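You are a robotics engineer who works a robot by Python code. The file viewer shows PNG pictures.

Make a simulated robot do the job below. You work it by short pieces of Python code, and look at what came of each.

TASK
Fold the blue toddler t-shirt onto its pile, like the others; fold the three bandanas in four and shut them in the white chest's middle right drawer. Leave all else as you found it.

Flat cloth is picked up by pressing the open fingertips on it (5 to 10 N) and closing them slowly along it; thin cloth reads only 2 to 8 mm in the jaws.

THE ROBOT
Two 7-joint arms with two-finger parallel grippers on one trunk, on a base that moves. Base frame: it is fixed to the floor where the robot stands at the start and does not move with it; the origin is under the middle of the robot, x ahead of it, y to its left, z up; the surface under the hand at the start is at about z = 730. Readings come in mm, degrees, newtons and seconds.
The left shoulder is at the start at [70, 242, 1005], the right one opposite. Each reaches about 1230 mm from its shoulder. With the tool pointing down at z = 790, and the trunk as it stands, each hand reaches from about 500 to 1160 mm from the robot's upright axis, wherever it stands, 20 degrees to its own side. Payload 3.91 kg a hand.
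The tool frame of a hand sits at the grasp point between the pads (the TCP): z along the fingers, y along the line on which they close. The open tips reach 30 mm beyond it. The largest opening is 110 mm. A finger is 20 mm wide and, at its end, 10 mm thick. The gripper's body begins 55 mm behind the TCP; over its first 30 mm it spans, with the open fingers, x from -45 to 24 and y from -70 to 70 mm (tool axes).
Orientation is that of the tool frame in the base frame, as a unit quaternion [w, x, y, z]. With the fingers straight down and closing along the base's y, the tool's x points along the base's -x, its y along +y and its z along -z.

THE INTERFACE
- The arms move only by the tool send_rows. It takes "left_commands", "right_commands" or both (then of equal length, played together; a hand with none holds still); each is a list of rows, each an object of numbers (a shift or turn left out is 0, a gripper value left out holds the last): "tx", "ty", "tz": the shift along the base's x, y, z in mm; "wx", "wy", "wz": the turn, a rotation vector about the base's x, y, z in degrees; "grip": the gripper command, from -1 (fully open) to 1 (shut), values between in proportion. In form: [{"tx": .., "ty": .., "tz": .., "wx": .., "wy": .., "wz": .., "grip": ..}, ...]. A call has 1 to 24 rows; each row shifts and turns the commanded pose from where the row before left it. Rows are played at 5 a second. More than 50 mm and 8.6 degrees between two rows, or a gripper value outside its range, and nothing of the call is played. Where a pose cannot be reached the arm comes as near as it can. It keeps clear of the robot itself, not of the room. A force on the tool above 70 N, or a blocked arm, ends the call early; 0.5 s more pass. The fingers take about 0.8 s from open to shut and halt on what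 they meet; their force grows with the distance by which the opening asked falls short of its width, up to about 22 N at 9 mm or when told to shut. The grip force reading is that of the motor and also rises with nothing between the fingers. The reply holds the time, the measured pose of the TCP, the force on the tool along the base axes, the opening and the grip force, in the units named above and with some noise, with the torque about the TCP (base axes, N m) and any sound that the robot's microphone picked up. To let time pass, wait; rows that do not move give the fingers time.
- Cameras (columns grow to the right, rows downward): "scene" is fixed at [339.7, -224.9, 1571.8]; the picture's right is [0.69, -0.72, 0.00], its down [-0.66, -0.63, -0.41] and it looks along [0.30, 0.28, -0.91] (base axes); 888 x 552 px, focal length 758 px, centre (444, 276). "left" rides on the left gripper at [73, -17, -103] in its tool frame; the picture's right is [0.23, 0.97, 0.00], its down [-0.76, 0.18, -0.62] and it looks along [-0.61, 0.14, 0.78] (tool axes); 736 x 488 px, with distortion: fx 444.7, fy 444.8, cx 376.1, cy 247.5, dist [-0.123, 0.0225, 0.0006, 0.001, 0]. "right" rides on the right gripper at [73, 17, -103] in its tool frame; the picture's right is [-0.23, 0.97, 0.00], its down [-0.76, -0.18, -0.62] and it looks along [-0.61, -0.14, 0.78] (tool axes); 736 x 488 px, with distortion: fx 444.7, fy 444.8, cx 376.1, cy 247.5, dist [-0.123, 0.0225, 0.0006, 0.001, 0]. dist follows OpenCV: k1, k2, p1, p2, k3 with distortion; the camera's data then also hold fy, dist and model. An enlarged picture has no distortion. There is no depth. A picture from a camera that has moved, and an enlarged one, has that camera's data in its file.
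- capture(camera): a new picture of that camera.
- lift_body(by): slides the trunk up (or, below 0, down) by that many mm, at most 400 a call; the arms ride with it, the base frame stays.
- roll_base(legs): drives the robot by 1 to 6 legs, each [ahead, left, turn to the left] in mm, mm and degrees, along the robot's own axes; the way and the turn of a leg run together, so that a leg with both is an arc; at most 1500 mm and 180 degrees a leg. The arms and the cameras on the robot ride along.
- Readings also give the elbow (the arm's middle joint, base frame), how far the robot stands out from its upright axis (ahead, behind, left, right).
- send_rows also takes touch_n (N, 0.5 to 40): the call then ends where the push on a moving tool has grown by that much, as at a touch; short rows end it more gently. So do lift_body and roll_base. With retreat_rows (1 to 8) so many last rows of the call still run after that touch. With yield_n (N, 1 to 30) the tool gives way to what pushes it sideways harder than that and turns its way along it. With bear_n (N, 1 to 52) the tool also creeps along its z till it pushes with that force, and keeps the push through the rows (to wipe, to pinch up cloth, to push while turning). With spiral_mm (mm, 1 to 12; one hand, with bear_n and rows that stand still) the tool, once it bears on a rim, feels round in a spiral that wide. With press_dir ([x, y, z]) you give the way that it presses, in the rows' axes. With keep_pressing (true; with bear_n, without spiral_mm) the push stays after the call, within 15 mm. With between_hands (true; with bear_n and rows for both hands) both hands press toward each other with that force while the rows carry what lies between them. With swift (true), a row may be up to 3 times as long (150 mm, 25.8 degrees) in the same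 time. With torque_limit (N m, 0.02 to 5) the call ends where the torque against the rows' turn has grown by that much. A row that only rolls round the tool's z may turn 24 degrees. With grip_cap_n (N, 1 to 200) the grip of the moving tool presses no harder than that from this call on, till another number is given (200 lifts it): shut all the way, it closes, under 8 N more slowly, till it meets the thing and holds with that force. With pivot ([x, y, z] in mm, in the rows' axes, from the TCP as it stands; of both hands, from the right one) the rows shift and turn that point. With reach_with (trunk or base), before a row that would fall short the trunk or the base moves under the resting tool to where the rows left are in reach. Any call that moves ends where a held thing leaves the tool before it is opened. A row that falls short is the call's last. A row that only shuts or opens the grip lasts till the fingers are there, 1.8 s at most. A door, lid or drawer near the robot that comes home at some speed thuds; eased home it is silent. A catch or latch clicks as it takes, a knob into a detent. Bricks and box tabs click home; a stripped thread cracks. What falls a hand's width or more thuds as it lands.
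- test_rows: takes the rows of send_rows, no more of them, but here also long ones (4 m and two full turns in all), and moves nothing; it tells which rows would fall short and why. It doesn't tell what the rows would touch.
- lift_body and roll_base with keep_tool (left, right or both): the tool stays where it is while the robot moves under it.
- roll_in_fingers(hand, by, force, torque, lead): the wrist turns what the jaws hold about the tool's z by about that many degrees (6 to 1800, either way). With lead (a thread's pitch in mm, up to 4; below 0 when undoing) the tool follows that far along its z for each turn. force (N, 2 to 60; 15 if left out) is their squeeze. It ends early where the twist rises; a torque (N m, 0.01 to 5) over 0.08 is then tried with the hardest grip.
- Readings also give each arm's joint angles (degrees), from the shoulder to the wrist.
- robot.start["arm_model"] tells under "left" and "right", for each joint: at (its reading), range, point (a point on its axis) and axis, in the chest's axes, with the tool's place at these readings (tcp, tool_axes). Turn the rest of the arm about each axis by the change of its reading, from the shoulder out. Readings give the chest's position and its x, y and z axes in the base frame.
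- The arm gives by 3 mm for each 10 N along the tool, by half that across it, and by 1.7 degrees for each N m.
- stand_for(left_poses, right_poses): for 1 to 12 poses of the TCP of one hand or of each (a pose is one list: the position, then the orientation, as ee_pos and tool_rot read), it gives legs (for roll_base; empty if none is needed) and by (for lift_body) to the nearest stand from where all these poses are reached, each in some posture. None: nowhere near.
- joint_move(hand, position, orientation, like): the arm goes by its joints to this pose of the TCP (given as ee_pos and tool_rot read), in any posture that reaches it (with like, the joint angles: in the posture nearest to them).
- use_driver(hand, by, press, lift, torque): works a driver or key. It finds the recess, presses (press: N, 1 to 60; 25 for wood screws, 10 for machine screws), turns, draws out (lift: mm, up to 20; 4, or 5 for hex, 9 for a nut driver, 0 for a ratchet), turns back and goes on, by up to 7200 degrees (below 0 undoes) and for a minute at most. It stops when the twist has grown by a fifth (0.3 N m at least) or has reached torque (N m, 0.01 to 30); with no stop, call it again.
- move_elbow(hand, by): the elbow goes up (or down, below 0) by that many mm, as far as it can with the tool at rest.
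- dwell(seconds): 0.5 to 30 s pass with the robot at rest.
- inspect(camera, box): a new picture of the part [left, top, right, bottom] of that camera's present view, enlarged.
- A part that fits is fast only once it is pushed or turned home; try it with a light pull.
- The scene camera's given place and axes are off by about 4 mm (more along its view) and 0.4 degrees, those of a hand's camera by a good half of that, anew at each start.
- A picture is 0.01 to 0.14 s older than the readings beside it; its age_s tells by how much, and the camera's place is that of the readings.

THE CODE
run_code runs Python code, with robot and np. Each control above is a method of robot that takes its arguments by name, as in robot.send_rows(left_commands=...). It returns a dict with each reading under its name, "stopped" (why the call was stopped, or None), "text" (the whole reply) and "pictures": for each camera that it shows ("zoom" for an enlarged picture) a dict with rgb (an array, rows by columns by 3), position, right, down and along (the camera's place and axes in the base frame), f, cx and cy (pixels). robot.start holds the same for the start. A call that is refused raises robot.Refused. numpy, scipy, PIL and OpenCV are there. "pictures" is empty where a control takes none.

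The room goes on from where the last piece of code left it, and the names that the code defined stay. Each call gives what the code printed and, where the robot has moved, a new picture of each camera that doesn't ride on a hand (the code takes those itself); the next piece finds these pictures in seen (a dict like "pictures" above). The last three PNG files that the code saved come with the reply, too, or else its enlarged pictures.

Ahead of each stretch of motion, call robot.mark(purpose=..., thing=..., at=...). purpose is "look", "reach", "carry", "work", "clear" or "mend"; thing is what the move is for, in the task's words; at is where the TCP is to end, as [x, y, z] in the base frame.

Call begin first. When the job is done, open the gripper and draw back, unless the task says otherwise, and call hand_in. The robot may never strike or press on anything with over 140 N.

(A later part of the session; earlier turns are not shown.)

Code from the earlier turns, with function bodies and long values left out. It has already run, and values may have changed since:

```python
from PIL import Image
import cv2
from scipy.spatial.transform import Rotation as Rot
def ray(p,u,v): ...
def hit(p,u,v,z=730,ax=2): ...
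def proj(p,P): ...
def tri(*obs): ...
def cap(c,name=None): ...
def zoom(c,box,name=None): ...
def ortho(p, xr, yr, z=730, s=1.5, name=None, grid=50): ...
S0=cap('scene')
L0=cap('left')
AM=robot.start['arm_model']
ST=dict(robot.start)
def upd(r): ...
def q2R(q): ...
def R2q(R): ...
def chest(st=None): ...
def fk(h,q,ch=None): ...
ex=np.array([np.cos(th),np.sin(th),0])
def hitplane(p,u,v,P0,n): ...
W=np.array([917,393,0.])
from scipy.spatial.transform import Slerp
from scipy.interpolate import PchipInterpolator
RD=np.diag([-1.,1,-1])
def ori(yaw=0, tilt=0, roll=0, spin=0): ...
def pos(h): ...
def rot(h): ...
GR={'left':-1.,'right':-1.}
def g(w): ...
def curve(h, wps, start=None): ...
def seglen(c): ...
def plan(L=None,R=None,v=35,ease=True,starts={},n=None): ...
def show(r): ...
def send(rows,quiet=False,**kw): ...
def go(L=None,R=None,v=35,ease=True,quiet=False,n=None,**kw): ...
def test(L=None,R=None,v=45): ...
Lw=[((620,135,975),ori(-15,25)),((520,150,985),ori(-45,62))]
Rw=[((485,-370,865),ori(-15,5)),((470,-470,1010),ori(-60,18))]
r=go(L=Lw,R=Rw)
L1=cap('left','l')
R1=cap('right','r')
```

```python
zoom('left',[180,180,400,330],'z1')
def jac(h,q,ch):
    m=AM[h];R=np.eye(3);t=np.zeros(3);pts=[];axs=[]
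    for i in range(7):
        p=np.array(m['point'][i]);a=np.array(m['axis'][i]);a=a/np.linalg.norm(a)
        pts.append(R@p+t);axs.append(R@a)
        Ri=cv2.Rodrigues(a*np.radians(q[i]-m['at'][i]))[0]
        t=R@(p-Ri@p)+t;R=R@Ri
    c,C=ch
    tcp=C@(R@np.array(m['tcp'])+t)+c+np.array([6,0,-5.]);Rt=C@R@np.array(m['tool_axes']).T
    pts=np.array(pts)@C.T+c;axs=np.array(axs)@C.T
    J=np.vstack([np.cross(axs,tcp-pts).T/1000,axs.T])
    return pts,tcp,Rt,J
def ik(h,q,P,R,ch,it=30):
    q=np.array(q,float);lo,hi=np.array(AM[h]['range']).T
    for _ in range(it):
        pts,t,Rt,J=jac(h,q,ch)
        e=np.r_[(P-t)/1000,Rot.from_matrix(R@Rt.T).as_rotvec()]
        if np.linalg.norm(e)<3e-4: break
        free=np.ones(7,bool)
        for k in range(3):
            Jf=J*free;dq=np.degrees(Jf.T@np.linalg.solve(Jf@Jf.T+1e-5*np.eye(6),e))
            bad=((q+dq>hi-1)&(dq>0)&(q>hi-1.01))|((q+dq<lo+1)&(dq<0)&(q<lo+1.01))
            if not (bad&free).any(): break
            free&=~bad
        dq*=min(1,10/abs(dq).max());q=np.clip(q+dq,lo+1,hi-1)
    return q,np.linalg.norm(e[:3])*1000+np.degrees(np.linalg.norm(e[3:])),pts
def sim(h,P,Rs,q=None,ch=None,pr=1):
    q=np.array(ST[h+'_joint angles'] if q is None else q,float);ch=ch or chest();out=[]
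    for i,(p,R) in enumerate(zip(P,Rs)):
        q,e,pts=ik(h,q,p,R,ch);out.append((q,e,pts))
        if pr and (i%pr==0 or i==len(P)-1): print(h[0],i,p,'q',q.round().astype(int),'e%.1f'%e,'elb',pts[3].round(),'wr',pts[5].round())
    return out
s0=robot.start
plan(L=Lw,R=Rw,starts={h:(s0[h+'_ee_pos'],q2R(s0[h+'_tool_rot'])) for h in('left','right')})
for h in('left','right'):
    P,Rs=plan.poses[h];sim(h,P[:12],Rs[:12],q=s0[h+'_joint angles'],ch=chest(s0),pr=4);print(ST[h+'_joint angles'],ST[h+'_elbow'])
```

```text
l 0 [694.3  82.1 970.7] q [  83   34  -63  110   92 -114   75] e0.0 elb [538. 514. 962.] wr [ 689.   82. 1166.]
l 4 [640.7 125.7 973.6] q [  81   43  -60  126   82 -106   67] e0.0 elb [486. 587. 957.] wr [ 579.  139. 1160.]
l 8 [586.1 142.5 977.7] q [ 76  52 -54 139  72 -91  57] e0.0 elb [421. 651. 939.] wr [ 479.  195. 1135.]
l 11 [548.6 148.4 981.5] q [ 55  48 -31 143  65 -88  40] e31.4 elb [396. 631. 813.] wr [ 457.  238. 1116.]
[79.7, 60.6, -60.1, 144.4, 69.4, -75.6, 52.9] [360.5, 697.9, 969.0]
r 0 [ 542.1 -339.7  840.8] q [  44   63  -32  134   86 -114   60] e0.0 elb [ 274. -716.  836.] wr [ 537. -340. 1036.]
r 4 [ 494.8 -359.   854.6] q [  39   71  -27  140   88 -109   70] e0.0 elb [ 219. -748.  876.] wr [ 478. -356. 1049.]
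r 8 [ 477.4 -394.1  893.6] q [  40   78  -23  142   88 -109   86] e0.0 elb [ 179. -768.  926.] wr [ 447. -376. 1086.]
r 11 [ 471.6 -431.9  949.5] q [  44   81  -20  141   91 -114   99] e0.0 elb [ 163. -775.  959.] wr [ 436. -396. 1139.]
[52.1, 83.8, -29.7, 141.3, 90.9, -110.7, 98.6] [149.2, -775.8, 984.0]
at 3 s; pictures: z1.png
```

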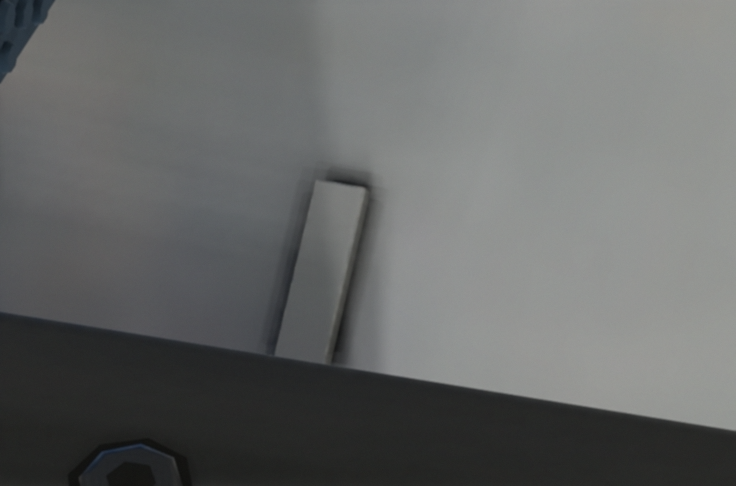

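```python
zoom('scene',[340,380,500,552],'z1')
zoom('scene',[330,230,480,380],'z2')
hemL=np.array([826,-21,730.]);hemR=np.array([752.5,-313,730.]);nk=np.array([403.3,-73.3,730.])
U=(hemL+hemR)/2-nk;print(np.linalg.norm(U));U/=np.linalg.norm(U);V=np.array([-U[1],U[0],0]);Z=np.array([0,0,1.]);au=np.degrees(np.arctan2(U[1],U[0]));print(au)
def uv(u,v,z=0): return nk+U*u+V*v+Z*z
def tcp_from_tip(T,R,d=30): return np.array(T)-R[:,2]*d
def tipz(R): # height of tip centre above the lowest tip corner
    return abs(R[2,0])*10
def simplan(L=None,R=None,dz=0,pr=4,q={},starts={},base=(0,0)):
    plan(L,R,starts=starts);c,C=chest();res={}
    for h,(P,Rs) in plan.poses.items():
        res[h]=sim(h,P,Rs,q=q.get(h),ch=(c+np.array([base[0],base[1],dz]),C),pr=pr)
    return res
def arc(u,v0,v1,yaw,t0,t1,hmax,z1=14,n=6,z0=2):
    w=[]
    for s in np.linspace(0,1,n+1)[1:]:
        R=ori(yaw,t0+(t1-t0)*s);a=np.pi*s
        T=uv(u,(v0+v1)/2+(v0-v1)/2*np.cos(a),hmax*np.sin(a)+z0+(z1-z0)*s+tipz(R));w.append((tcp_from_tip(T,R),R))
    return w
for dz in (100,200):
    print('dz',dz)
    RA=ori(au+90,-15);RB=ori(au-90,30)
    A=tcp_from_tip(uv(362,138,5),RA);B=tcp_from_tip(uv(122,198,7),RB)
    Lw=[(B+Z*80,RB),(B,RB)]+arc(122,198,-22,au-90,30,-40,80)
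    Rw=[((560,-300,800),ori(20,10)),(A+Z*25,RA),(A,RA)]+arc(362,138,38,au+90,-15,42,35)
    simplan(L=Lw,dz=dz,starts={'left':(pos('left')+Z*dz,rot('left'))},pr=5);simplan(R=Rw,dz=dz,starts={'right':(pos('right')+Z*dz,rot('right'))},pr=5)
```

```text
397.16129280180365
-13.64611334974503
dz 100
l 0 [ 561.5  148.2 1082.6] q [ 64  53 -42 143  68 -87  48] e7.9 elb [392. 658. 978.] wr [ 451.  225. 1223.]
l 5 [ 567.5  123.8 1027.5] q [ 55  50 -40 139  77 -82  19] e0.0 elb [382. 644. 923.] wr [ 493.  227. 1177.]
l 10 [571.4 107.9 921.7] q [ 50  49 -46 132  85 -81 -14] e0.0 elb [370. 634. 884.] wr [ 554.  214. 1084.]
l 15 [572.1 104.9 769.6] q [ 43  48 -55 125  82 -80 -39] e0.0 elb [345. 622. 835.] wr [589. 197. 939.]
l 20 [553.   26.3 840.8] q [  59   33  -66  127   74 -107  -17] e0.1 elb [480. 507. 874.] wr [ 550.   38. 1035.]
l 25 [ 518.8 -114.7  821.4] q [  81    9  -94  115   81 -114    3] e0.0 elb [ 599.  295. 1017.] wr [ 494. -194.  998.]
l 28 [ 512.1 -142.2  773.4] q [  87   -1 -108  108   86 -114    7] e0.0 elb [ 606.  202. 1065.] wr [ 477. -261.  924.]
r 0 [ 470.1 -433.5 1051.1] q [  52   83  -30  141   91 -111   98] e0.0 elb [ 150. -778. 1082.] wr [ 434. -398. 1240.]
r 5 [ 491.6 -396.2  909.1] q [ 40  83 -39 143  76 -93  75] e0.0 elb [ 147. -776. 1055.] wr [ 448. -379. 1100.]
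r 10 [ 541.5 -325.8  809.6] q [ 38  70 -47 137  66 -90  48] e0.0 elb [ 218. -740.  952.] wr [ 501. -331. 1002.]
r 15 [ 634.9 -204.4  796.3] q [  50   48  -56  123   66 -104   25] e0.0 elb [ 375. -623.  873.] wr [ 618. -202.  991.]
r 20 [768.7 -41.9 793.3] q [  64   25  -68   96   65 -112   -1] e0.0 elb [ 527. -437.  894.] wr [771.  -9. 985.]
r 25 [785.3 -34.1 787.5] q [  63   25  -67   95   66 -105  -14] e0.0 elb [ 522. -445.  891.] wr [781. -26. 982.]
r 30 [ 764.5 -119.8  798. ] q [ 50  40 -52 106  74 -81 -23] e0.0 elb [ 416. -567.  846.] wr [ 738. -204.  972.]
r 33 [ 759.3 -141.3  773. ] q [ 41  43 -46 106  81 -68 -32] e0.0 elb [ 360. -593.  814.] wr [ 723. -265.  919.]
dz 200
l 0 [ 561.5  148.2 1182.6] q [ 64  53 -42 143  68 -87  48] e7.9 elb [ 392.  658. 1078.] wr [ 451.  225. 1323.]
l 5 [ 567.5  123.8 1076.2] q [ 49  51 -40 140  72 -80  17] e0.0 elb [357. 647. 990.] wr [ 493.  227. 1225.]
l 10 [571.4 107.9 937. ] q [ 43  50 -49 131  78 -76 -19] e0.0 elb [336. 638. 950.] wr [ 554.  214. 1099.]
l 15 [572.1 104.9 769.2] q [ 37  47 -58 120  76 -75 -45] e0.0 elb [318. 617. 903.] wr [589. 197. 939.]
l 20 [553.   26.3 840.8] q [  51   34  -68  124   63 -102  -22] e0.1 elb [440. 513. 919.] wr [ 550.   38. 1035.]
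l 25 [ 518.8 -114.7  821.4] q [  71   10  -96  112   69 -114    0] e0.0 elb [ 575.  299. 1024.] wr [ 494. -194.  998.]
l 28 [ 512.1 -142.2  773.4] q [  77    0 -110  103   75 -114    5] e0.0 elb [ 591.  204. 1072.] wr [ 477. -261.  924.]
r 0 [ 470.1 -433.5 1151.1] q [  52   83  -30  141   91 -111   98] e0.0 elb [ 150. -778. 1182.] wr [ 434. -398. 1340.]
r 5 [ 490.9 -397.1  952.7] q [ 27  81 -33 142  68 -90  75] e0.0 elb [ 140. -774. 1130.] wr [ 448. -380. 1143.]
r 10 [ 540.5 -327.2  813.6] q [ 25  66 -44 133  55 -86  46] e0.0 elb [ 194. -728.  999.] wr [ 500. -332. 1005.]
r 15 [ 632.6 -207.3  796.3] q [  40   46  -55  119   56 -100   21] e0.0 elb [ 336. -614.  916.] wr [ 615. -205.  991.]
r 20 [767.7 -43.2 793.4] q [  56   23  -67   93   56 -108   -5] e0.0 elb [ 497. -427.  931.] wr [770. -11. 985.]
r 25 [785.4 -33.7 787.1] q [  56   24  -66   91   58 -100  -18] e0.0 elb [ 495. -433.  933.] wr [782. -25. 982.]
r 30 [ 764.6 -119.6  798.1] q [ 43  38 -52 102  69 -77 -28] e0.1 elb [ 388. -554.  898.] wr [ 738. -204.  972.]
r 33 [ 759.3 -141.3  773. ] q [ 35  41 -46 101  77 -64 -39] e0.0 elb [ 334. -576.  871.] wr [ 723. -265.  919.]
at 3 s; pictures: z1.png, z2.png
```

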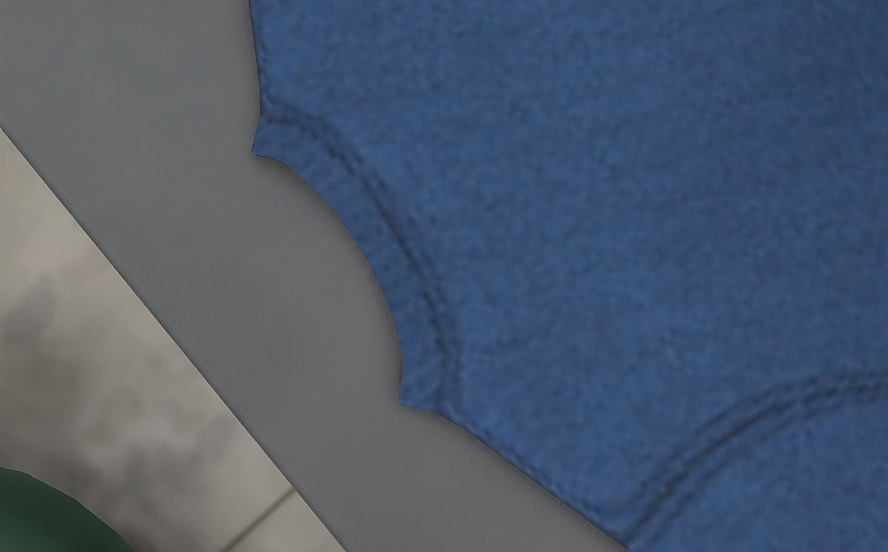

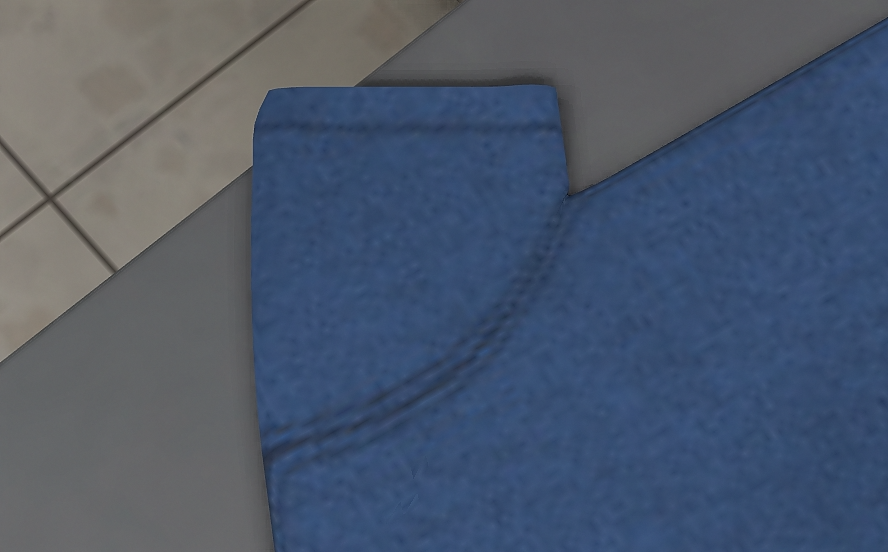

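```python
a=ortho(S0,(780,1000),(300,700),z=0,s=2.2);b=ortho(L0,(780,1000),(200,600),z=0,s=2.2)
Image.fromarray(np.vstack([a,b])).save('o.png')
dz=280
RA=ori(au+90,-18);RB=ori(au-90,30)
A=tcp_from_tip(uv(360,138,5),RA);B=tcp_from_tip(uv(122,196,7),RB)
Lw=[(B+Z*80,RB),(B,RB)]+arc(122,196,-20,au-90,30,-32,80)
Rw=[((520,-330,830),ori(10,10)),(A+Z*20,RA),(A,RA)]+arc(360,138,38,au+90,-18,42,35)
simplan(L=Lw,dz=dz,starts={'left':(pos('left')+Z*dz,rot('left'))},pr=4);simplan(R=Rw,dz=dz,starts={'right':(pos('right')+Z*dz,rot('right'))},pr=3);
```

```text
l 0 [ 561.5  148.2 1262.6] q [ 64  53 -42 143  68 -87  48] e7.9 elb [ 392.  658. 1158.] wr [ 451.  225. 1403.]
l 4 [ 566.2  127.2 1144.2] q [ 45  50 -38 141  67 -81  21] e0.0 elb [ 346.  643. 1048.] wr [ 482.  227. 1291.]
l 8 [ 569.9  110.5 1007.8] q [ 38  50 -47 133  71 -73  -9] e0.0 elb [ 313.  642. 1013.] wr [ 532.  219. 1166.]
l 12 [571.6 103.2 870.5] q [ 36  47 -56 122  75 -74 -39] e0.0 elb [312. 620. 983.] wr [ 580.  200. 1038.]
l 16 [570.1  96.5 780.7] q [ 35  44 -62 116  68 -75 -45] e0.1 elb [315. 596. 957.] wr [583. 174. 958.]
l 20 [545.1  -6.5 847.6] q [  46   29  -72  120   55 -102  -23] e0.1 elb [428. 476. 954.] wr [ 540.   -4. 1043.]
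l 24 [ 517.1 -121.6  809.2] q [  58   11  -93  107   55 -114   -7] e0.0 elb [ 524.  306. 1000.] wr [ 494. -194.  989.]
l 26 [ 513.4 -137.   774.7] q [  62    5 -102  101   59 -114   -3] e0.0 elb [ 544.  254. 1028.] wr [ 484. -235.  941.]
r 0 [ 470.1 -433.5 1231.1] q [  52   83  -30  141   91 -111   98] e0.0 elb [ 150. -778. 1262.] wr [ 434. -398. 1420.]
r 3 [ 472.7 -427.4 1114.9] q [ 31  88 -28 143  79 -94  87] e3.3 elb [ 114. -783. 1272.] wr [ 436. -401. 1305.]
r 6 [ 482.1 -406.6  990. ] q [ 15  82 -28 142  63 -86  76] e0.0 elb [ 123. -776. 1205.] wr [ 440. -389. 1181.]
r 9 [ 496.8 -375.4  892.7] q [ 13  73 -35 137  53 -83  62] e0.0 elb [ 137. -754. 1119.] wr [ 455. -369. 1084.]
r 12 [ 515.5 -338.4  835.8] q [ 15  66 -41 132  49 -82  47] e0.0 elb [ 157. -727. 1058.] wr [ 476. -342. 1028.]
r 15 [ 556.7 -279.7  818.3] q [ 24  55 -47 126  49 -92  32] e0.0 elb [ 224. -672.  994.] wr [ 532. -278. 1012.]
r 18 [ 641.8 -178.9  811.4] q [  37   40  -56  113   49 -102   18] e0.0 elb [ 343. -568.  950.] wr [ 633. -164. 1006.]
r 21 [731.7 -77.4 805. ] q [  47   26  -63   96   50 -107    2] e0.0 elb [ 446. -452.  959.] wr [734. -45. 997.]
r 24 [785.  -18.2 790. ] q [  54   18  -70   82   50 -107  -15] e0.0 elb [ 500. -372.  985.] wr [792.  34. 977.]
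r 27 [785.2 -26.1 782.1] q [  52   20  -68   85   51 -100  -20] e0.0 elb [ 484. -399.  977.] wr [786.   0. 975.]
r 30 [774.3 -71.1 803.7] q [ 46  29 -60  94  57 -88 -24] e0.0 elb [ 433. -478.  962.] wr [ 761. -102.  996.]
r 33 [ 762.2 -120.9  797. ] q [ 38  36 -52  98  65 -73 -32] e0.1 elb [ 365. -540.  944.] wr [ 736. -205.  971.]
r 36 [ 757.4 -140.8  773. ] q [ 31  38 -46  96  76 -60 -44] e0.0 elb [ 315. -557.  920.] wr [ 721. -264.  919.]
at 3 s; pictures: o.png
```

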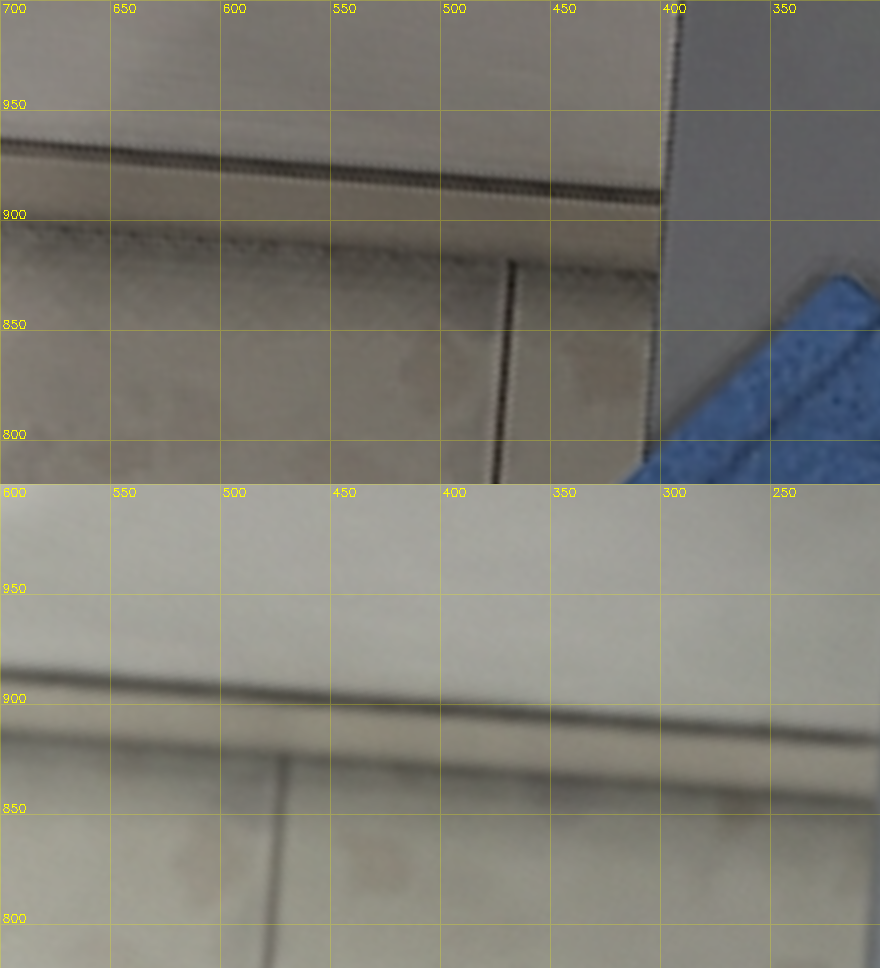

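```python
W=np.array([860,98,0.])
for uv_ in [(790,3),(850,42)]: print(hitplane(S0,*uv_,W,ex))
def ok(L=None,R=None):
    rows=plan(L,R,45);N=len(next(iter(rows.values())));k=int(np.ceil(N/24));new={}
    for h,(p,r) in plan.poses.items():
        idx=list(range(0,N,k))+[N];rr=[]
        for a,b in zip(idx[:-1],idx[1:]):
            d=p[b]-p[a];wv=np.degrees(Rot.from_matrix(r[b]@r[a].T).as_rotvec())
            rr.append(dict(zip(['tx','ty','tz','wx','wy','wz'],map(float,np.r_[d,wv]))))
        new[h+'_commands']=rr
    t=robot.test_rows(**new)['text']
    if 'every row is in reach' not in t: print('TEST:',t);return False
    return True
def mv(L=None,R=None,**kw):
    if not ok(L,R): raise RuntimeError('not in reach')
    return go(L,R,**kw)
RA=ori(86,-18);RB=ori(au-90,28)
TA=uv(345,139,0);TB=uv(122,196,0)
A=tcp_from_tip(TA+Z*(tipz(RA)+22),RA);B=tcp_from_tip(TB+Z*(tipz(RB)+22),RB)
print(A,B)
robot.mark(purpose='reach',thing='blue toddler t-shirt',at=list(map(float,B)))
show(upd(robot.lift_body(by=280)))
Lw=[((580,125,1050),ori(-65,35),g(80)),(B+Z*90,RB,g(40)),(B,RB,g(40))]
Rw=[((490,-400,950),ori(-20,10),g(80)),((560,-290,815),ori(30,5),g(40)),(A,RA,g(40))]
simplan(L=Lw,R=Rw,pr=4)
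print(ok(Lw,Rw))
```

```text
[ 843.  -118.4 1118. ]
[ 838.6 -173.3 1120.5]
[772.  -10.4 783.6] [571.4 102.1 783.2]
t 7.2 stopped: None
  left [563.7, 148.0, 1262.6] F [-0.4, -0.2, 0.3] w 110.0 gf 0.1 elb [361.5, 695.4, 1250.9] q [80, 61, -60, 145, 70, -76, 53]
  right [471.4, -432.7, 1227.9] F [-0.3, -0.7, -0.2] w 110.0 gf 0.1 elb [151.0, -776.1, 1263.0] q [52, 84, -30, 141, 91, -111, 99]
  chest [8.3, -1.1, 1284.4] base [0.3, 1.3, -0.1]
l 0 [ 563.7  148.  1262.6] q [ 63  52 -41 143  68 -88  48] e8.6 elb [ 398.  654. 1153.] wr [ 454.  224. 1403.]
l 4 [ 574.1  138.1 1166.4] q [ 47  50 -37 142  66 -85  28] e0.0 elb [ 359.  642. 1060.] wr [ 482.  229. 1314.]
l 8 [ 579.9  126.9 1066.2] q [ 41  51 -43 136  69 -78   7] e0.0 elb [ 330.  646. 1032.] wr [ 522.  226. 1225.]
l 12 [577.1 113.9 971.9] q [ 38  50 -49 130  72 -75 -15] e0.0 elb [ 319.  637. 1008.] wr [ 552.  214. 1138.]
l 16 [571.9 102.9 890.5] q [ 38  47 -56 124  74 -77 -36] e0.0 elb [324. 620. 989.] wr [ 578.  194. 1062.]
l 20 [571.4 102.1 839.6] q [ 36  46 -59 120  73 -76 -44] e0.2 elb [321. 611. 976.] wr [ 586.  189. 1012.]
l 24 [571.4 102.1 800.8] q [ 34  46 -60 117  72 -74 -46] e0.1 elb [312. 607. 964.] wr [586. 189. 974.]
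l 28 [571.4 102.1 783.2] q [ 33  45 -60 116  71 -73 -47] e0.0 elb [308. 605. 959.] wr [587. 189. 956.]
r 0 [ 471.4 -432.7 1227.9] q [  52   84  -30  141   91 -110   98] e0.0 elb [ 148. -778. 1266.] wr [ 435. -397. 1417.]
r 4 [ 475.6 -425.1 1088.5] q [ 29  88 -29 143  76 -92  88] e1.7 elb [ 115. -782. 1271.] wr [ 439. -400. 1279.]
r 8 [ 487.6 -404.2  965.9] q [ 21  82 -37 140  63 -83  78] e0.0 elb [ 132. -774. 1207.] wr [ 450. -391. 1158.]
r 12 [ 508.8 -369.2  882. ] q [ 21  73 -43 134  57 -82  56] e0.0 elb [ 159. -752. 1125.] wr [ 476. -367. 1075.]
r 16 [ 546.4 -310.5  823.8] q [ 25  62 -50 127  54 -84  32] e0.0 elb [ 210. -707. 1045.] wr [ 523. -317. 1018.]
r 20 [ 600.4 -233.   801.6] q [ 35  49 -58 118  53 -95  13] e0.0 elb [ 301. -633.  989.] wr [ 592. -225.  996.]
r 24 [ 682.5 -125.1  787.9] q [  46   34  -67  104   51 -103   -6] e0.0 elb [ 417. -515.  971.] wr [682. -90. 980.]
r 28 [772.  -10.4 783.6] q [  55   18  -75   84   50 -106  -25] e0.0 elb [ 508. -377.  996.] wr [770.  48. 969.]
True
at 7 s; pictures: scene
```

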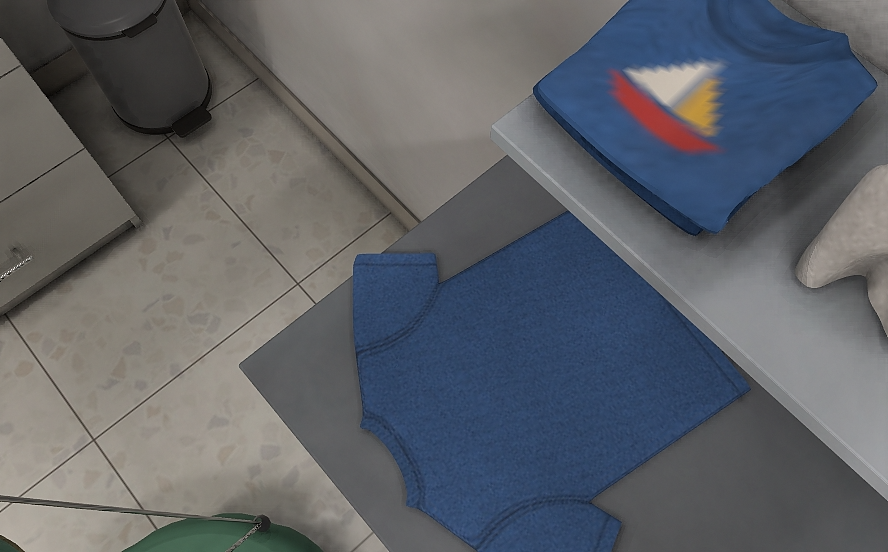

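```python
L2=cap('left','l');R2=cap('right','r')
```

```text
at 7 s; pictures: l.png, r.png
```

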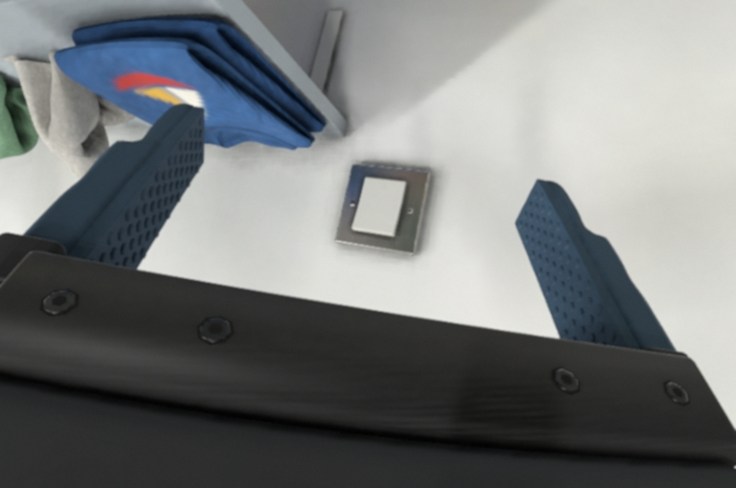

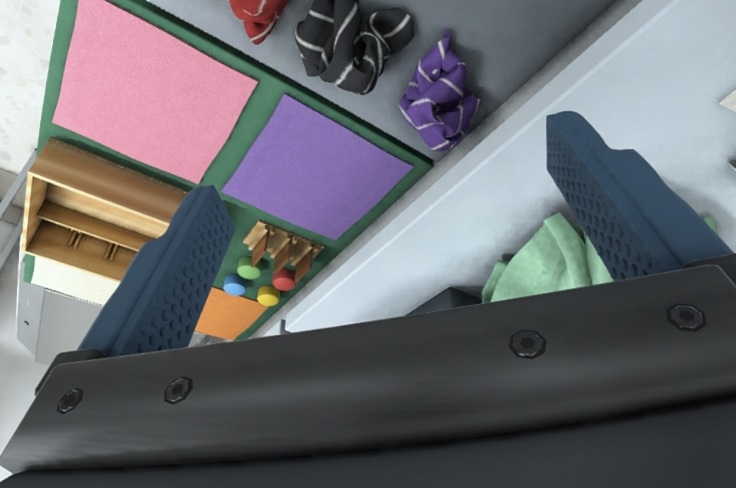

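```python
zoom('right',[0,130,360,370],'z1')
zoom('right',[30,0,450,280],'z2')
zoom('left',[30,0,370,200],'z3')
print('purple c',tri((R2,285,93),(R1,260,241)))
print('pile FR',tri((L2,57,51),(S0,718,231)),'FL',tri((L2,186,42),(S0,540,84)))
print('shelf back L',hitplane(L2,340,137,W,ex), 'bracket',tri((L2,335,11),(L1,279,236)))
```

```text
purple c (array([ 513.9, -727.4,  732.4]), [0.2, 0.2])
pile FR (array([ 623. , -196.6, 1138.3]), [1.6, 1.6]) FL (array([ 627.6,  -40.9, 1145.2]), [1.9, 1.9])
shelf back L [ 848.6  -47.1 1115. ] bracket (array([841.3, -90.4, 955.9]), [0.3, 0.3])
at 7 s; pictures: z1.png, z2.png, z3.png
```

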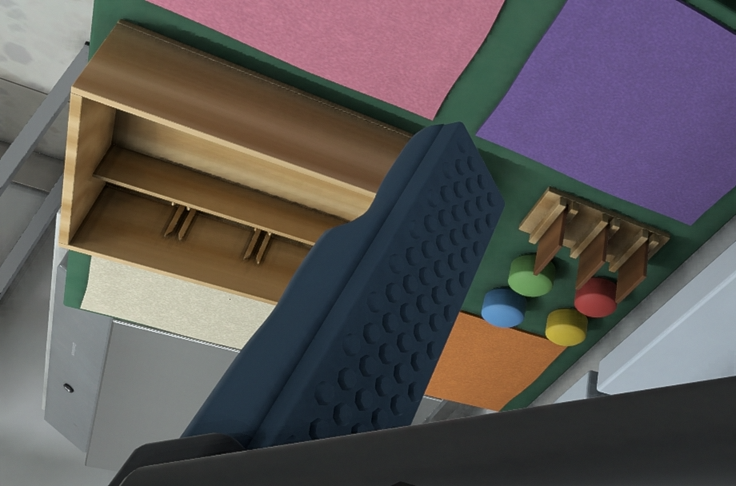

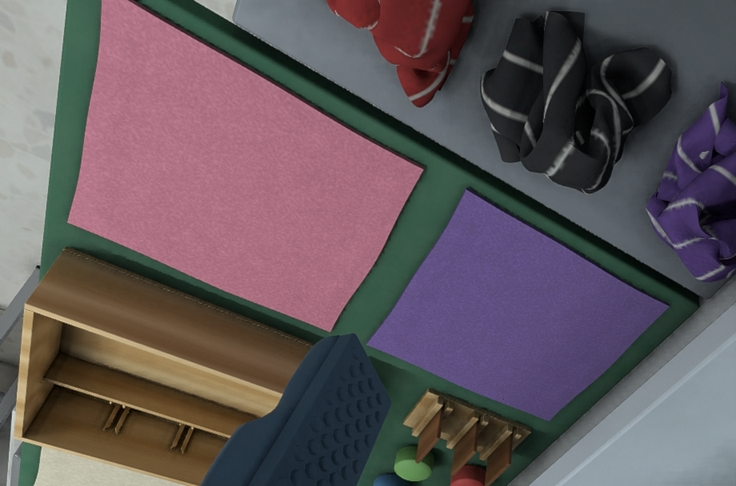

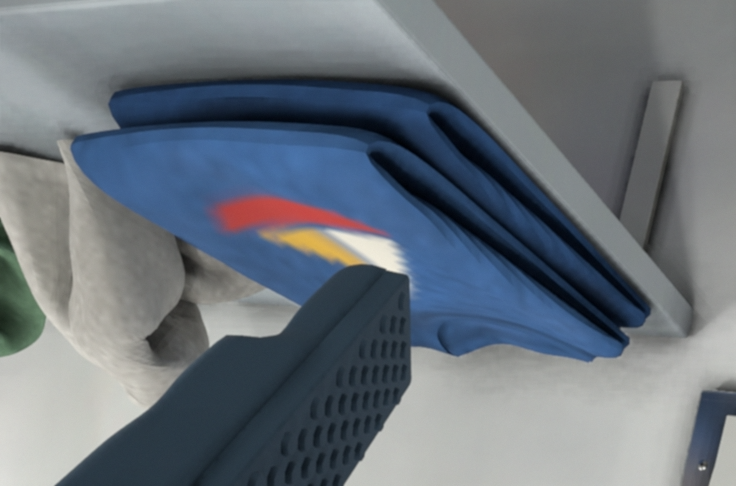

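```python
ortho(R2,(100,900),(-1600,-450),name='o',s=0.8,grid=100)
r=mv(L=Lw,R=Rw,v=42)
L3=cap('left','l');R3=cap('right','r')
```

```text
t 14.0 stopped: None
  left [570.9, 103.5, 783.3] F [-1.1, 0.6, 0.4] w 40.1 gf 0.0 elb [382.5, 630.3, 1072.4] q [55, 50, -87, 116, 77, -57, -42]
  right [772.2, -8.7, 786.7] F [0.9, -0.2, -0.4] w 40.4 gf 0.0 elb [519.1, -383.9, 1018.6] q [58, 19, -79, 85, 53, -104, -22]
  chest [13.5, 1.5, 1284.1] base [0.3, 1.3, -0.1]
at 14 s; pictures: scene, o.png, l.png, r.png
```

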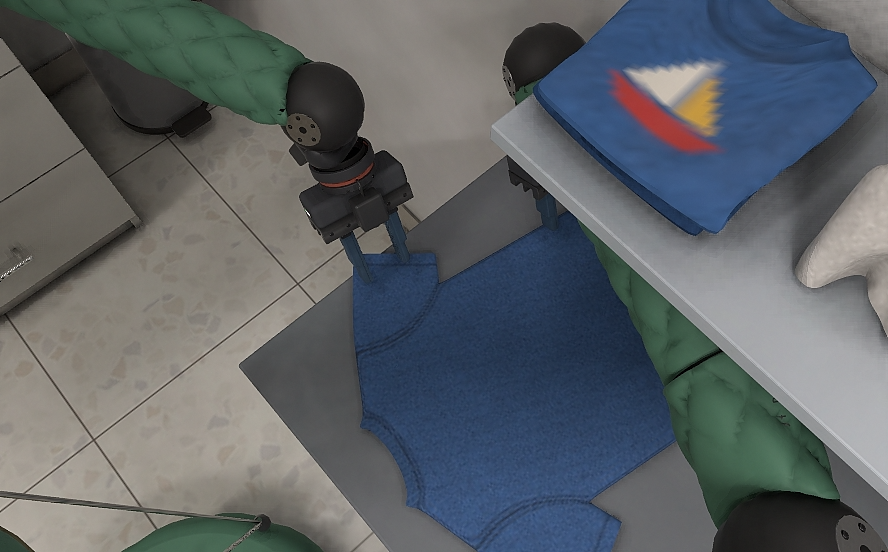

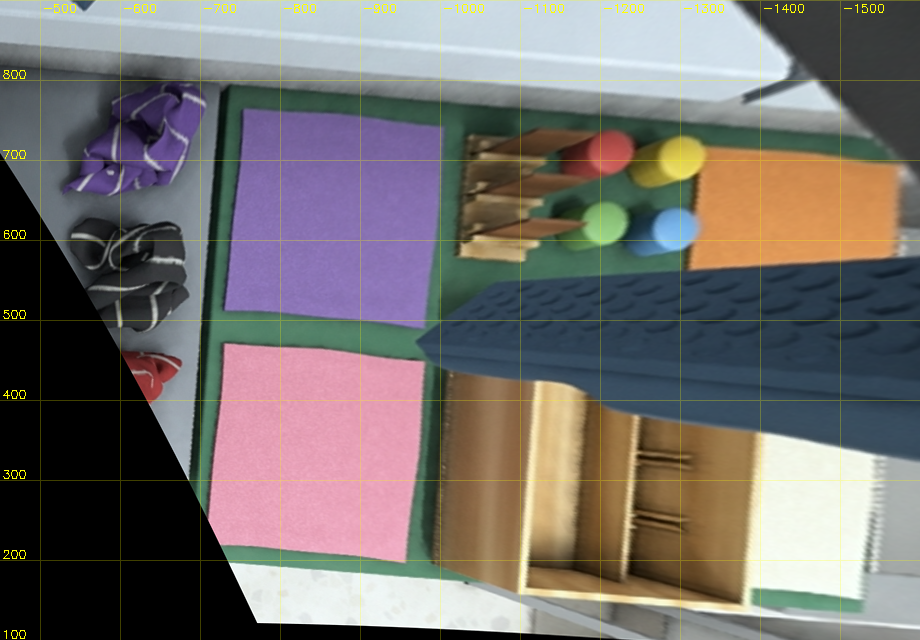

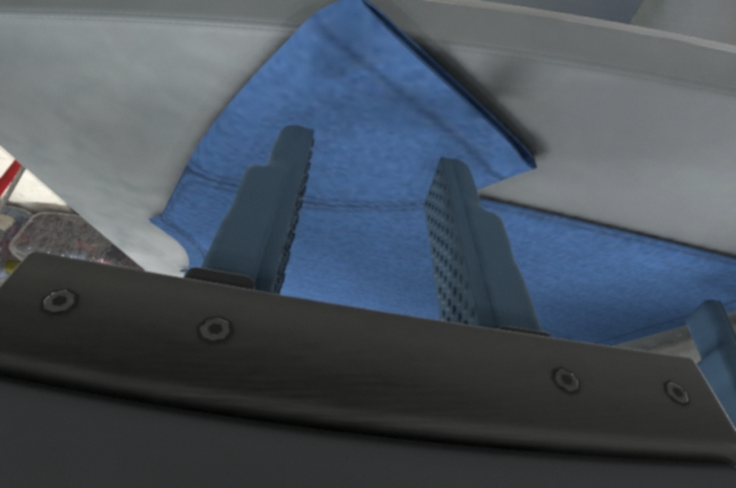

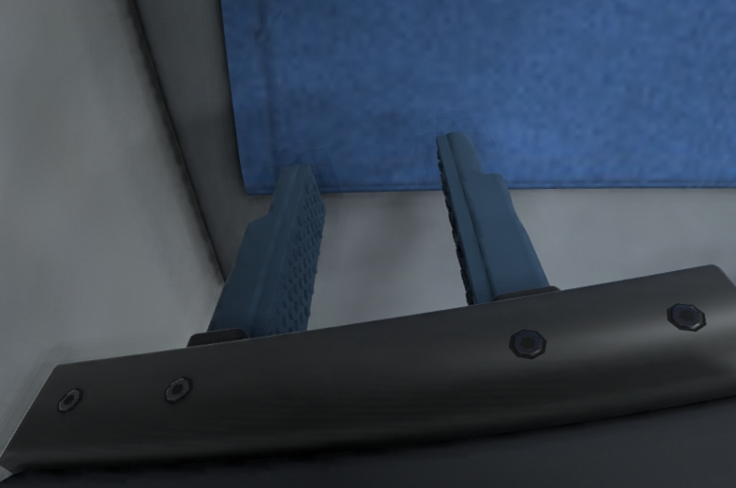

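```python
def tips(h,w=None,P=None,R=None):
    P=pos(h) if P is None else P;R=rot(h) if R is None else R;w=ST[h+'_gripper_width'] if w is None else w
    return [[P+R@np.array([x,s*(w/2+y),30]) for x,y in((-10,0),(10,0),(10,10),(-10,10))] for s in(-1,1)]
def drawon(im,polys,xr,yr,s,col=(255,0,0),closed=True):
    for pl in polys:
        q=np.array([[(yr[1]-p[1])*s,(xr[1]-p[0])*s] for p in pl]).round().astype(np.int32)
        cv2.polylines(im,[q],closed,col,1)
    return im
def save(im,n): Image.fromarray(im).save(n+'.png')
xr,yr=(480,680),(0,200);a=drawon(ortho(L3,xr,yr,z=733,s=2.3),tips('left'),xr,yr,2.3)
xr,yr=(680,880),(-130,70);b=drawon(ortho(R3,xr,yr,z=733,s=2.3),tips('right'),xr,yr,2.3)
save(np.hstack([a,b]),'o')
print(tri((R3,245,193),(L0,226,163)),tri((L3,535,167),(S0,436,253)))
```

```text
(array([830. , -20.9, 726.8]), [2.1, 2.1]) (array([629.5,  65. , 728.5]), [0.7, 0.7])
at 14 s; pictures: o.png
```

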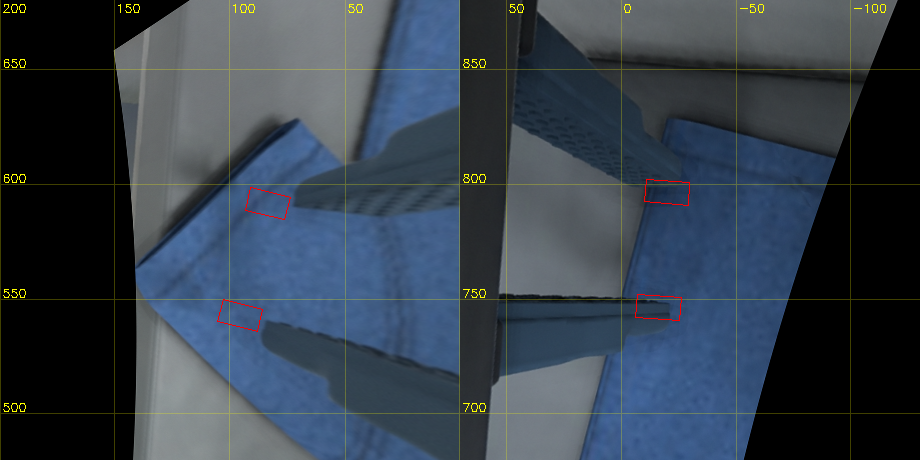

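```python
RA=ori(82,-18)
TA=np.array([774,-26,730.]);TB=uv(122,197,0)
A=tcp_from_tip(TA+Z*(tipz(RA)+5),RA);B=tcp_from_tip(TB+Z*(tipz(RB)+5),RB)
robot.mark(purpose='reach',thing='blue toddler t-shirt',at=list(map(float,A)))
r=go(L=[(B,RB)],R=[(A,RA)],n=3)
def still(n,grip): return [dict(grip=float(grip)) for _ in range(n)]
def pinch_rows(w0,shift=(0,0,0),n0=4,n=8,n1=2):
    sh=np.array(shift,float)/n
    rows=still(n0,g(w0))
    for i in range(n):
        rows.append(dict(tx=float(sh[0]),ty=float(sh[1]),tz=float(sh[2]),grip=g(w0*(1-(i+1)/n))))
    return rows+still(n1,1)
r=send(dict(left_commands=pinch_rows(40,U*4),right_commands=pinch_rows(40,-U*12)),bear_n=7,press_dir=[0,0,-1])
L4=cap('left','l');R4=cap('right','r')
```

```text
t 15.6 stopped: None
  left [570.1, 103.3, 766.0] F [-0.8, -0.1, -0.1] w 40.1 gf 0.1 elb [379.2, 627.8, 1062.4] q [54, 50, -88, 115, 76, -56, -42]
  right [774.6, -18.4, 765.7] F [0.9, 0.3, -0.1] w 40.4 gf 0.0 elb [516.0, -385.0, 1009.6] q [57, 19, -79, 83, 53, -103, -21]
  chest [13.4, 1.5, 1284.1] base [0.3, 1.3, -0.1]
t 18.7 stopped: None
  left [574.3, 102.8, 763.0] F [0.0, -0.4, 7.0] w 3.2 gf 22.3 elb [379.0, 624.0, 1060.5] q [54, 49, -87, 115, 76, -55, -43]
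  right [762.4, -14.7, 762.8] F [-1.2, -0.2, 7.6] w 5.5 gf 4.0 elb [512.7, -385.8, 1002.2] q [57, 19, -79, 84, 52, -103, -19]
  chest [10.9, 2.6, 1284.0] base [0.3, 1.3, -0.1]
at 19 s; pictures: scene, l.png, r.png
```

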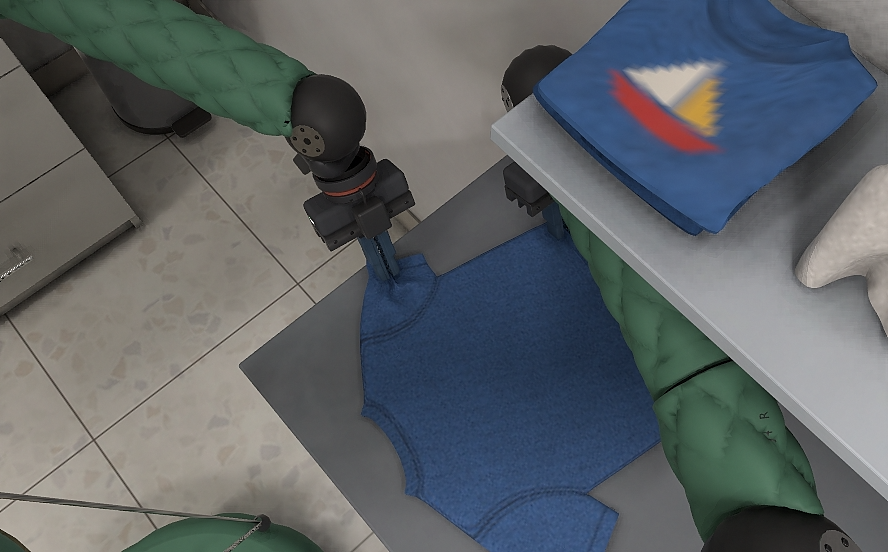

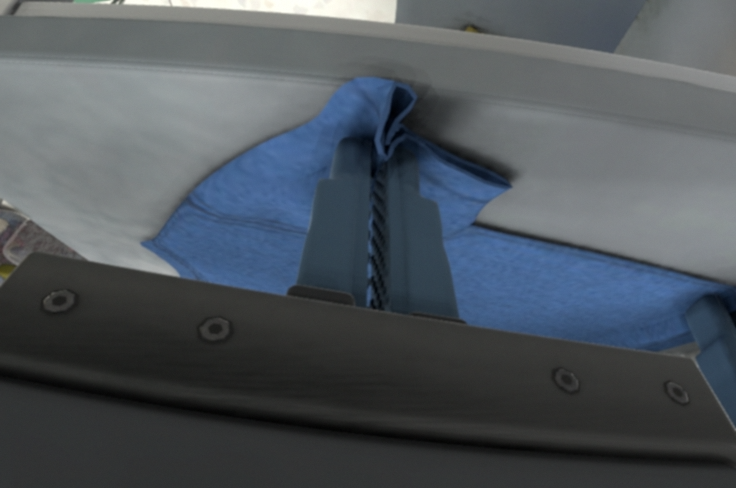

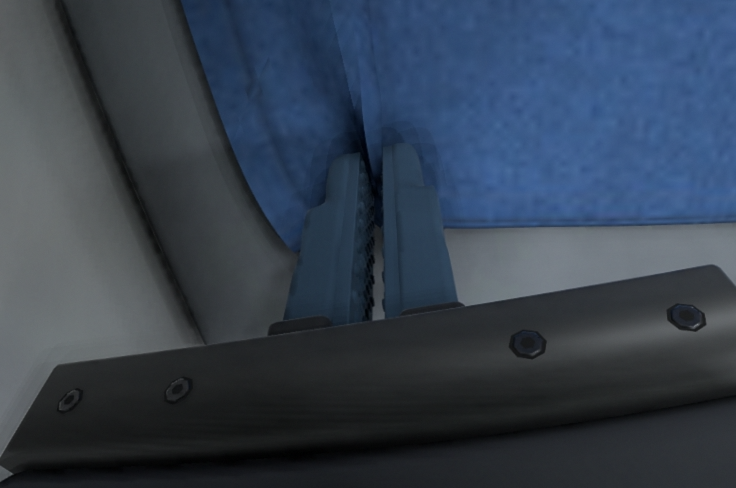

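```python
S=cap('scene')
for uv_ in [(361,414),(405,494),(588,491),(617,512),(660,442)]: print(hit(S,*uv_,z=732))
def touv(P): d=np.array(P)-nk;return np.array([d@U,d@V,d[2]])
def tip(h,d=30): return pos(h)+rot(h)[:,2]*d
print(touv(tip('left')),touv(tip('right')))
def arc2(h,u1,v1,yaw0,yaw1,t0,t1,hmax,z1,n=8,tp=1.0):
    u0,v0,z0=touv(tip(h));z0-=tipz(rot(h));w=[]
    for s in np.linspace(0,1,n+1)[1:]:
        R=ori(yaw0+(yaw1-yaw0)*s,t0+(t1-t0)*s**tp);a=np.pi*s
        T=uv(u0+(u1-u0)*s,(v0+v1)/2+(v0-v1)/2*np.cos(a),hmax*np.sin(a)+z0+(z1-z0)*s+tipz(R));w.append((tcp_from_tip(T,R),R))
    return w
uL=touv(tip('left'))[0];uR=touv(tip('right'))[0]
Lw=arc2('left',uL,-18,au-90,au-90,28,-32,72,16);Rw=arc2('right',uR,42,82,au+90,-18,42,28,12)
simplan(L=Lw,R=Rw,pr=3);print(ok(Lw,Rw))
```

```text
[425.  -14.7 732. ]
[ 397.3 -111.9  732. ]
[ 535.6 -252.2  732. ]
[ 540.1 -288.3  732. ]
[ 631.5 -276.3  732. ]
[124.7 197.3   6.6] [336.2 132.4   4.3]
l 0 [574.3 102.8 763. ] q [ 54  49 -87 115  77 -56 -43] e0.1 elb [ 383.  630. 1058.] wr [589. 190. 935.]
l 3 [566.6  70.7 813.8] q [ 60  44 -90 120  68 -71 -27] e0.1 elb [ 435.  593. 1076.] wr [ 572.  117. 1003.]
l 6 [545.6 -15.8 841.2] q [ 65  29 -94 119  63 -89 -12] e0.1 elb [ 518.  477. 1077.] wr [ 538.  -22. 1036.]
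l 9 [ 524.4 -103.   822.2] q [  67   13  -99  110   63 -103   -3] e0.0 elb [ 562.  333. 1067.] wr [ 505. -161. 1008.]
l 12 [ 516.5 -135.7  776.7] q [  66    4 -106  101   62 -111   -1] e0.0 elb [ 563.  249. 1053.] wr [ 487. -233.  943.]
r 0 [762.4 -14.7 762.8] q [  56   19  -79   85   53 -103  -19] e0.1 elb [ 511. -385. 1003.] wr [764.  44. 948.]
r 3 [759.  -32.4 782.5] q [ 53  25 -73  91  56 -94 -20] e0.0 elb [ 484. -438.  995.] wr [755. -18. 977.]
r 6 [749.5 -73.6 796. ] q [ 48  33 -65  98  61 -82 -23] e0.0 elb [ 431. -509.  983.] wr [ 736. -112.  987.]
r 9 [ 739.5 -114.6  789.3] q [ 40  40 -59 101  68 -67 -31] e0.0 elb [ 368. -564.  969.] wr [ 714. -202.  962.]
r 12 [ 735.2 -131.3  771. ] q [ 34  43 -54 100  77 -54 -41] e0.0 elb [ 322. -583.  950.] wr [ 699. -255.  917.]
True
at 19 s; pictures: scene
```

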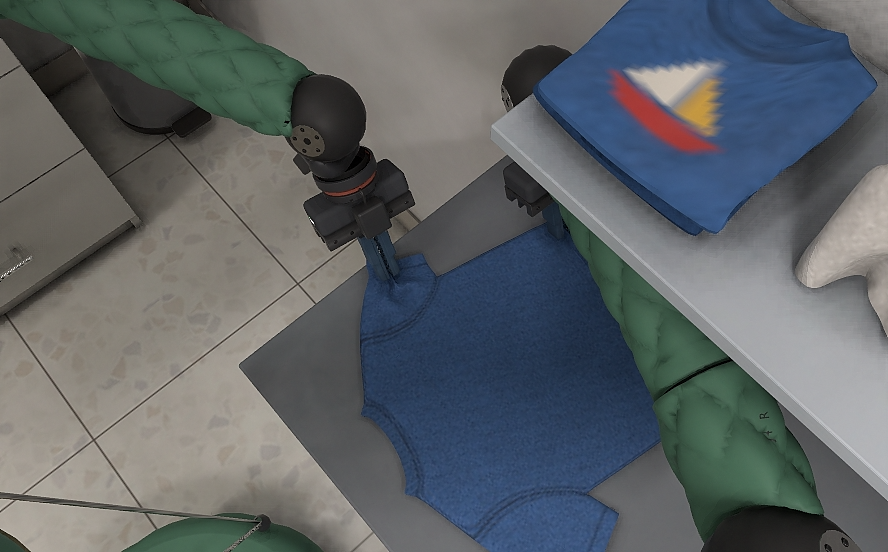

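```python
Lw=arc2('left',uL+2,-4,au-90,au-90,28,-32,70,16);Rw=arc2('right',uR,46,82,au+90,-18,42,26,12)
robot.mark(purpose='work',thing='blue toddler t-shirt',at=list(map(float,Lw[-1][0])))
r=mv(L=Lw,R=Rw,n=15)
L4=cap('left','l');R4=cap('right','r')
```

```text
t 23.3 stopped: None
  left [522.1, -123.5, 774.1] F [0.0, -0.9, 1.5] w 3.2 gf 22.0 elb [590.8, 230.4, 1131.4] q [75, 2, -115, 102, 70, -101, 3]
  right [734.6, -127.5, 769.5] F [0.5, -0.4, 0.4] w 5.4 gf 3.3 elb [323.7, -578.2, 943.2] q [34, 42, -53, 100, 76, -55, -40]
  chest [11.7, -3.7, 1283.6] base [0.3, 1.3, -0.1]
at 23 s; pictures: scene, l.png, r.png
```

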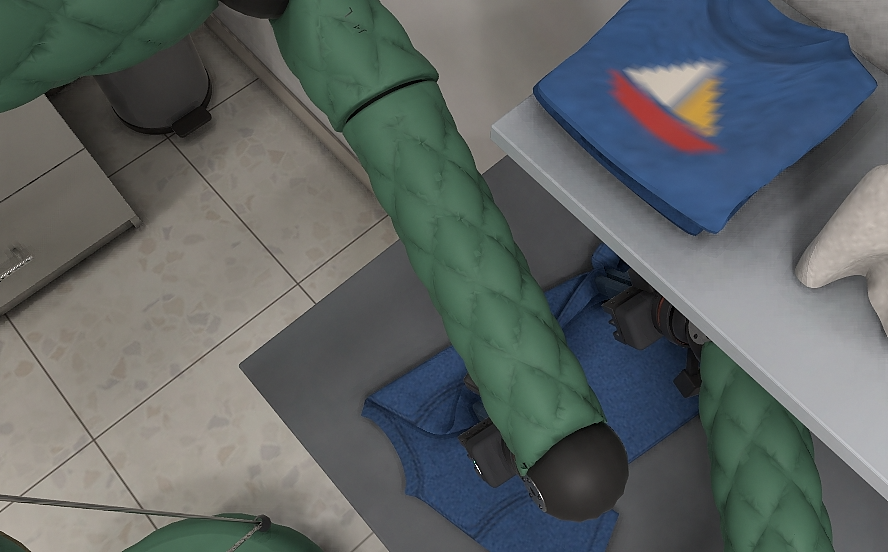

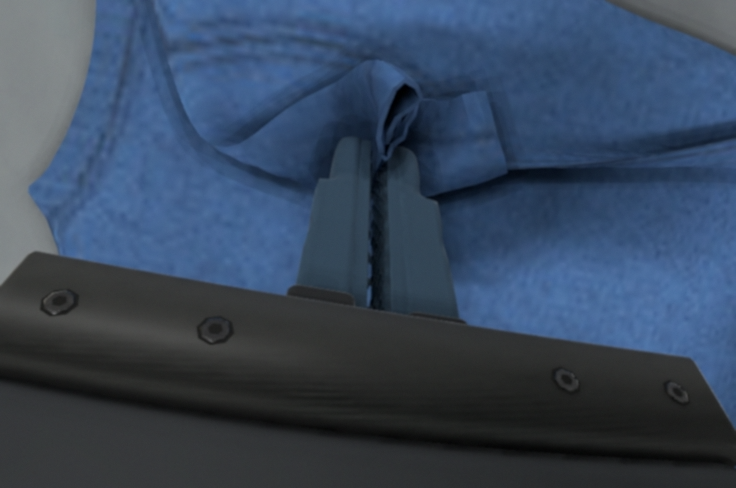

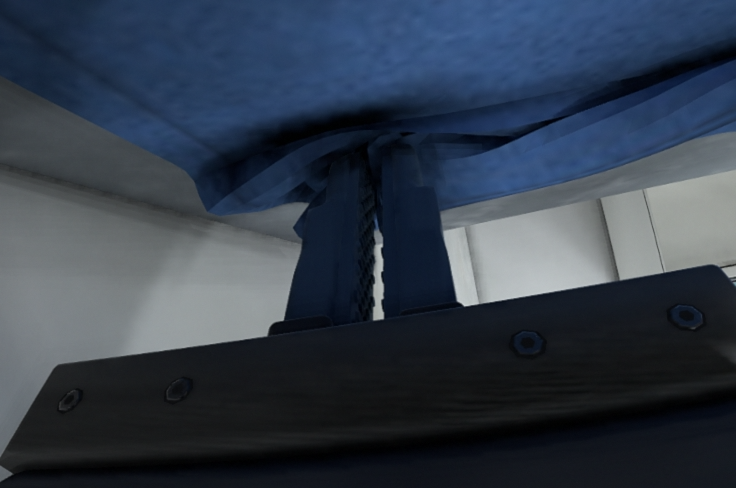

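```python
def ortho_f(p,O,A,B,ar,br,z=732,s=2,name=None,grid=50):
    # view in a frame with origin O, axis A up, axis B to the left
    O=np.array([O[0],O[1],0.]);M=np.array([A,B,Z])
    q=dict(p);q['position']=M@(np.array(p['position'])-O)
    for k in('right','down','along'): q[k]=M@np.array(p[k])
    return ortho(q,ar,br,z=z,s=s,name=name,grid=grid)
def ouv(p,name='o',ur=(-30,430),vr=(-260,160),z=733,s=2): return ortho_f(p,nk,U,V,ur,vr,z=z,s=s,name=name)
S=cap('scene');ouv(S)
zoom('scene',[520,220,700,350],'z1');zoom('scene',[350,330,560,510],'z2')
print(touv(tip('left')),touv(tip('right')))
```

```text
[127.3  -4.7  18.7] [334.5  45.7  17.3]
at 23 s; pictures: o.png, z1.png, z2.png
```

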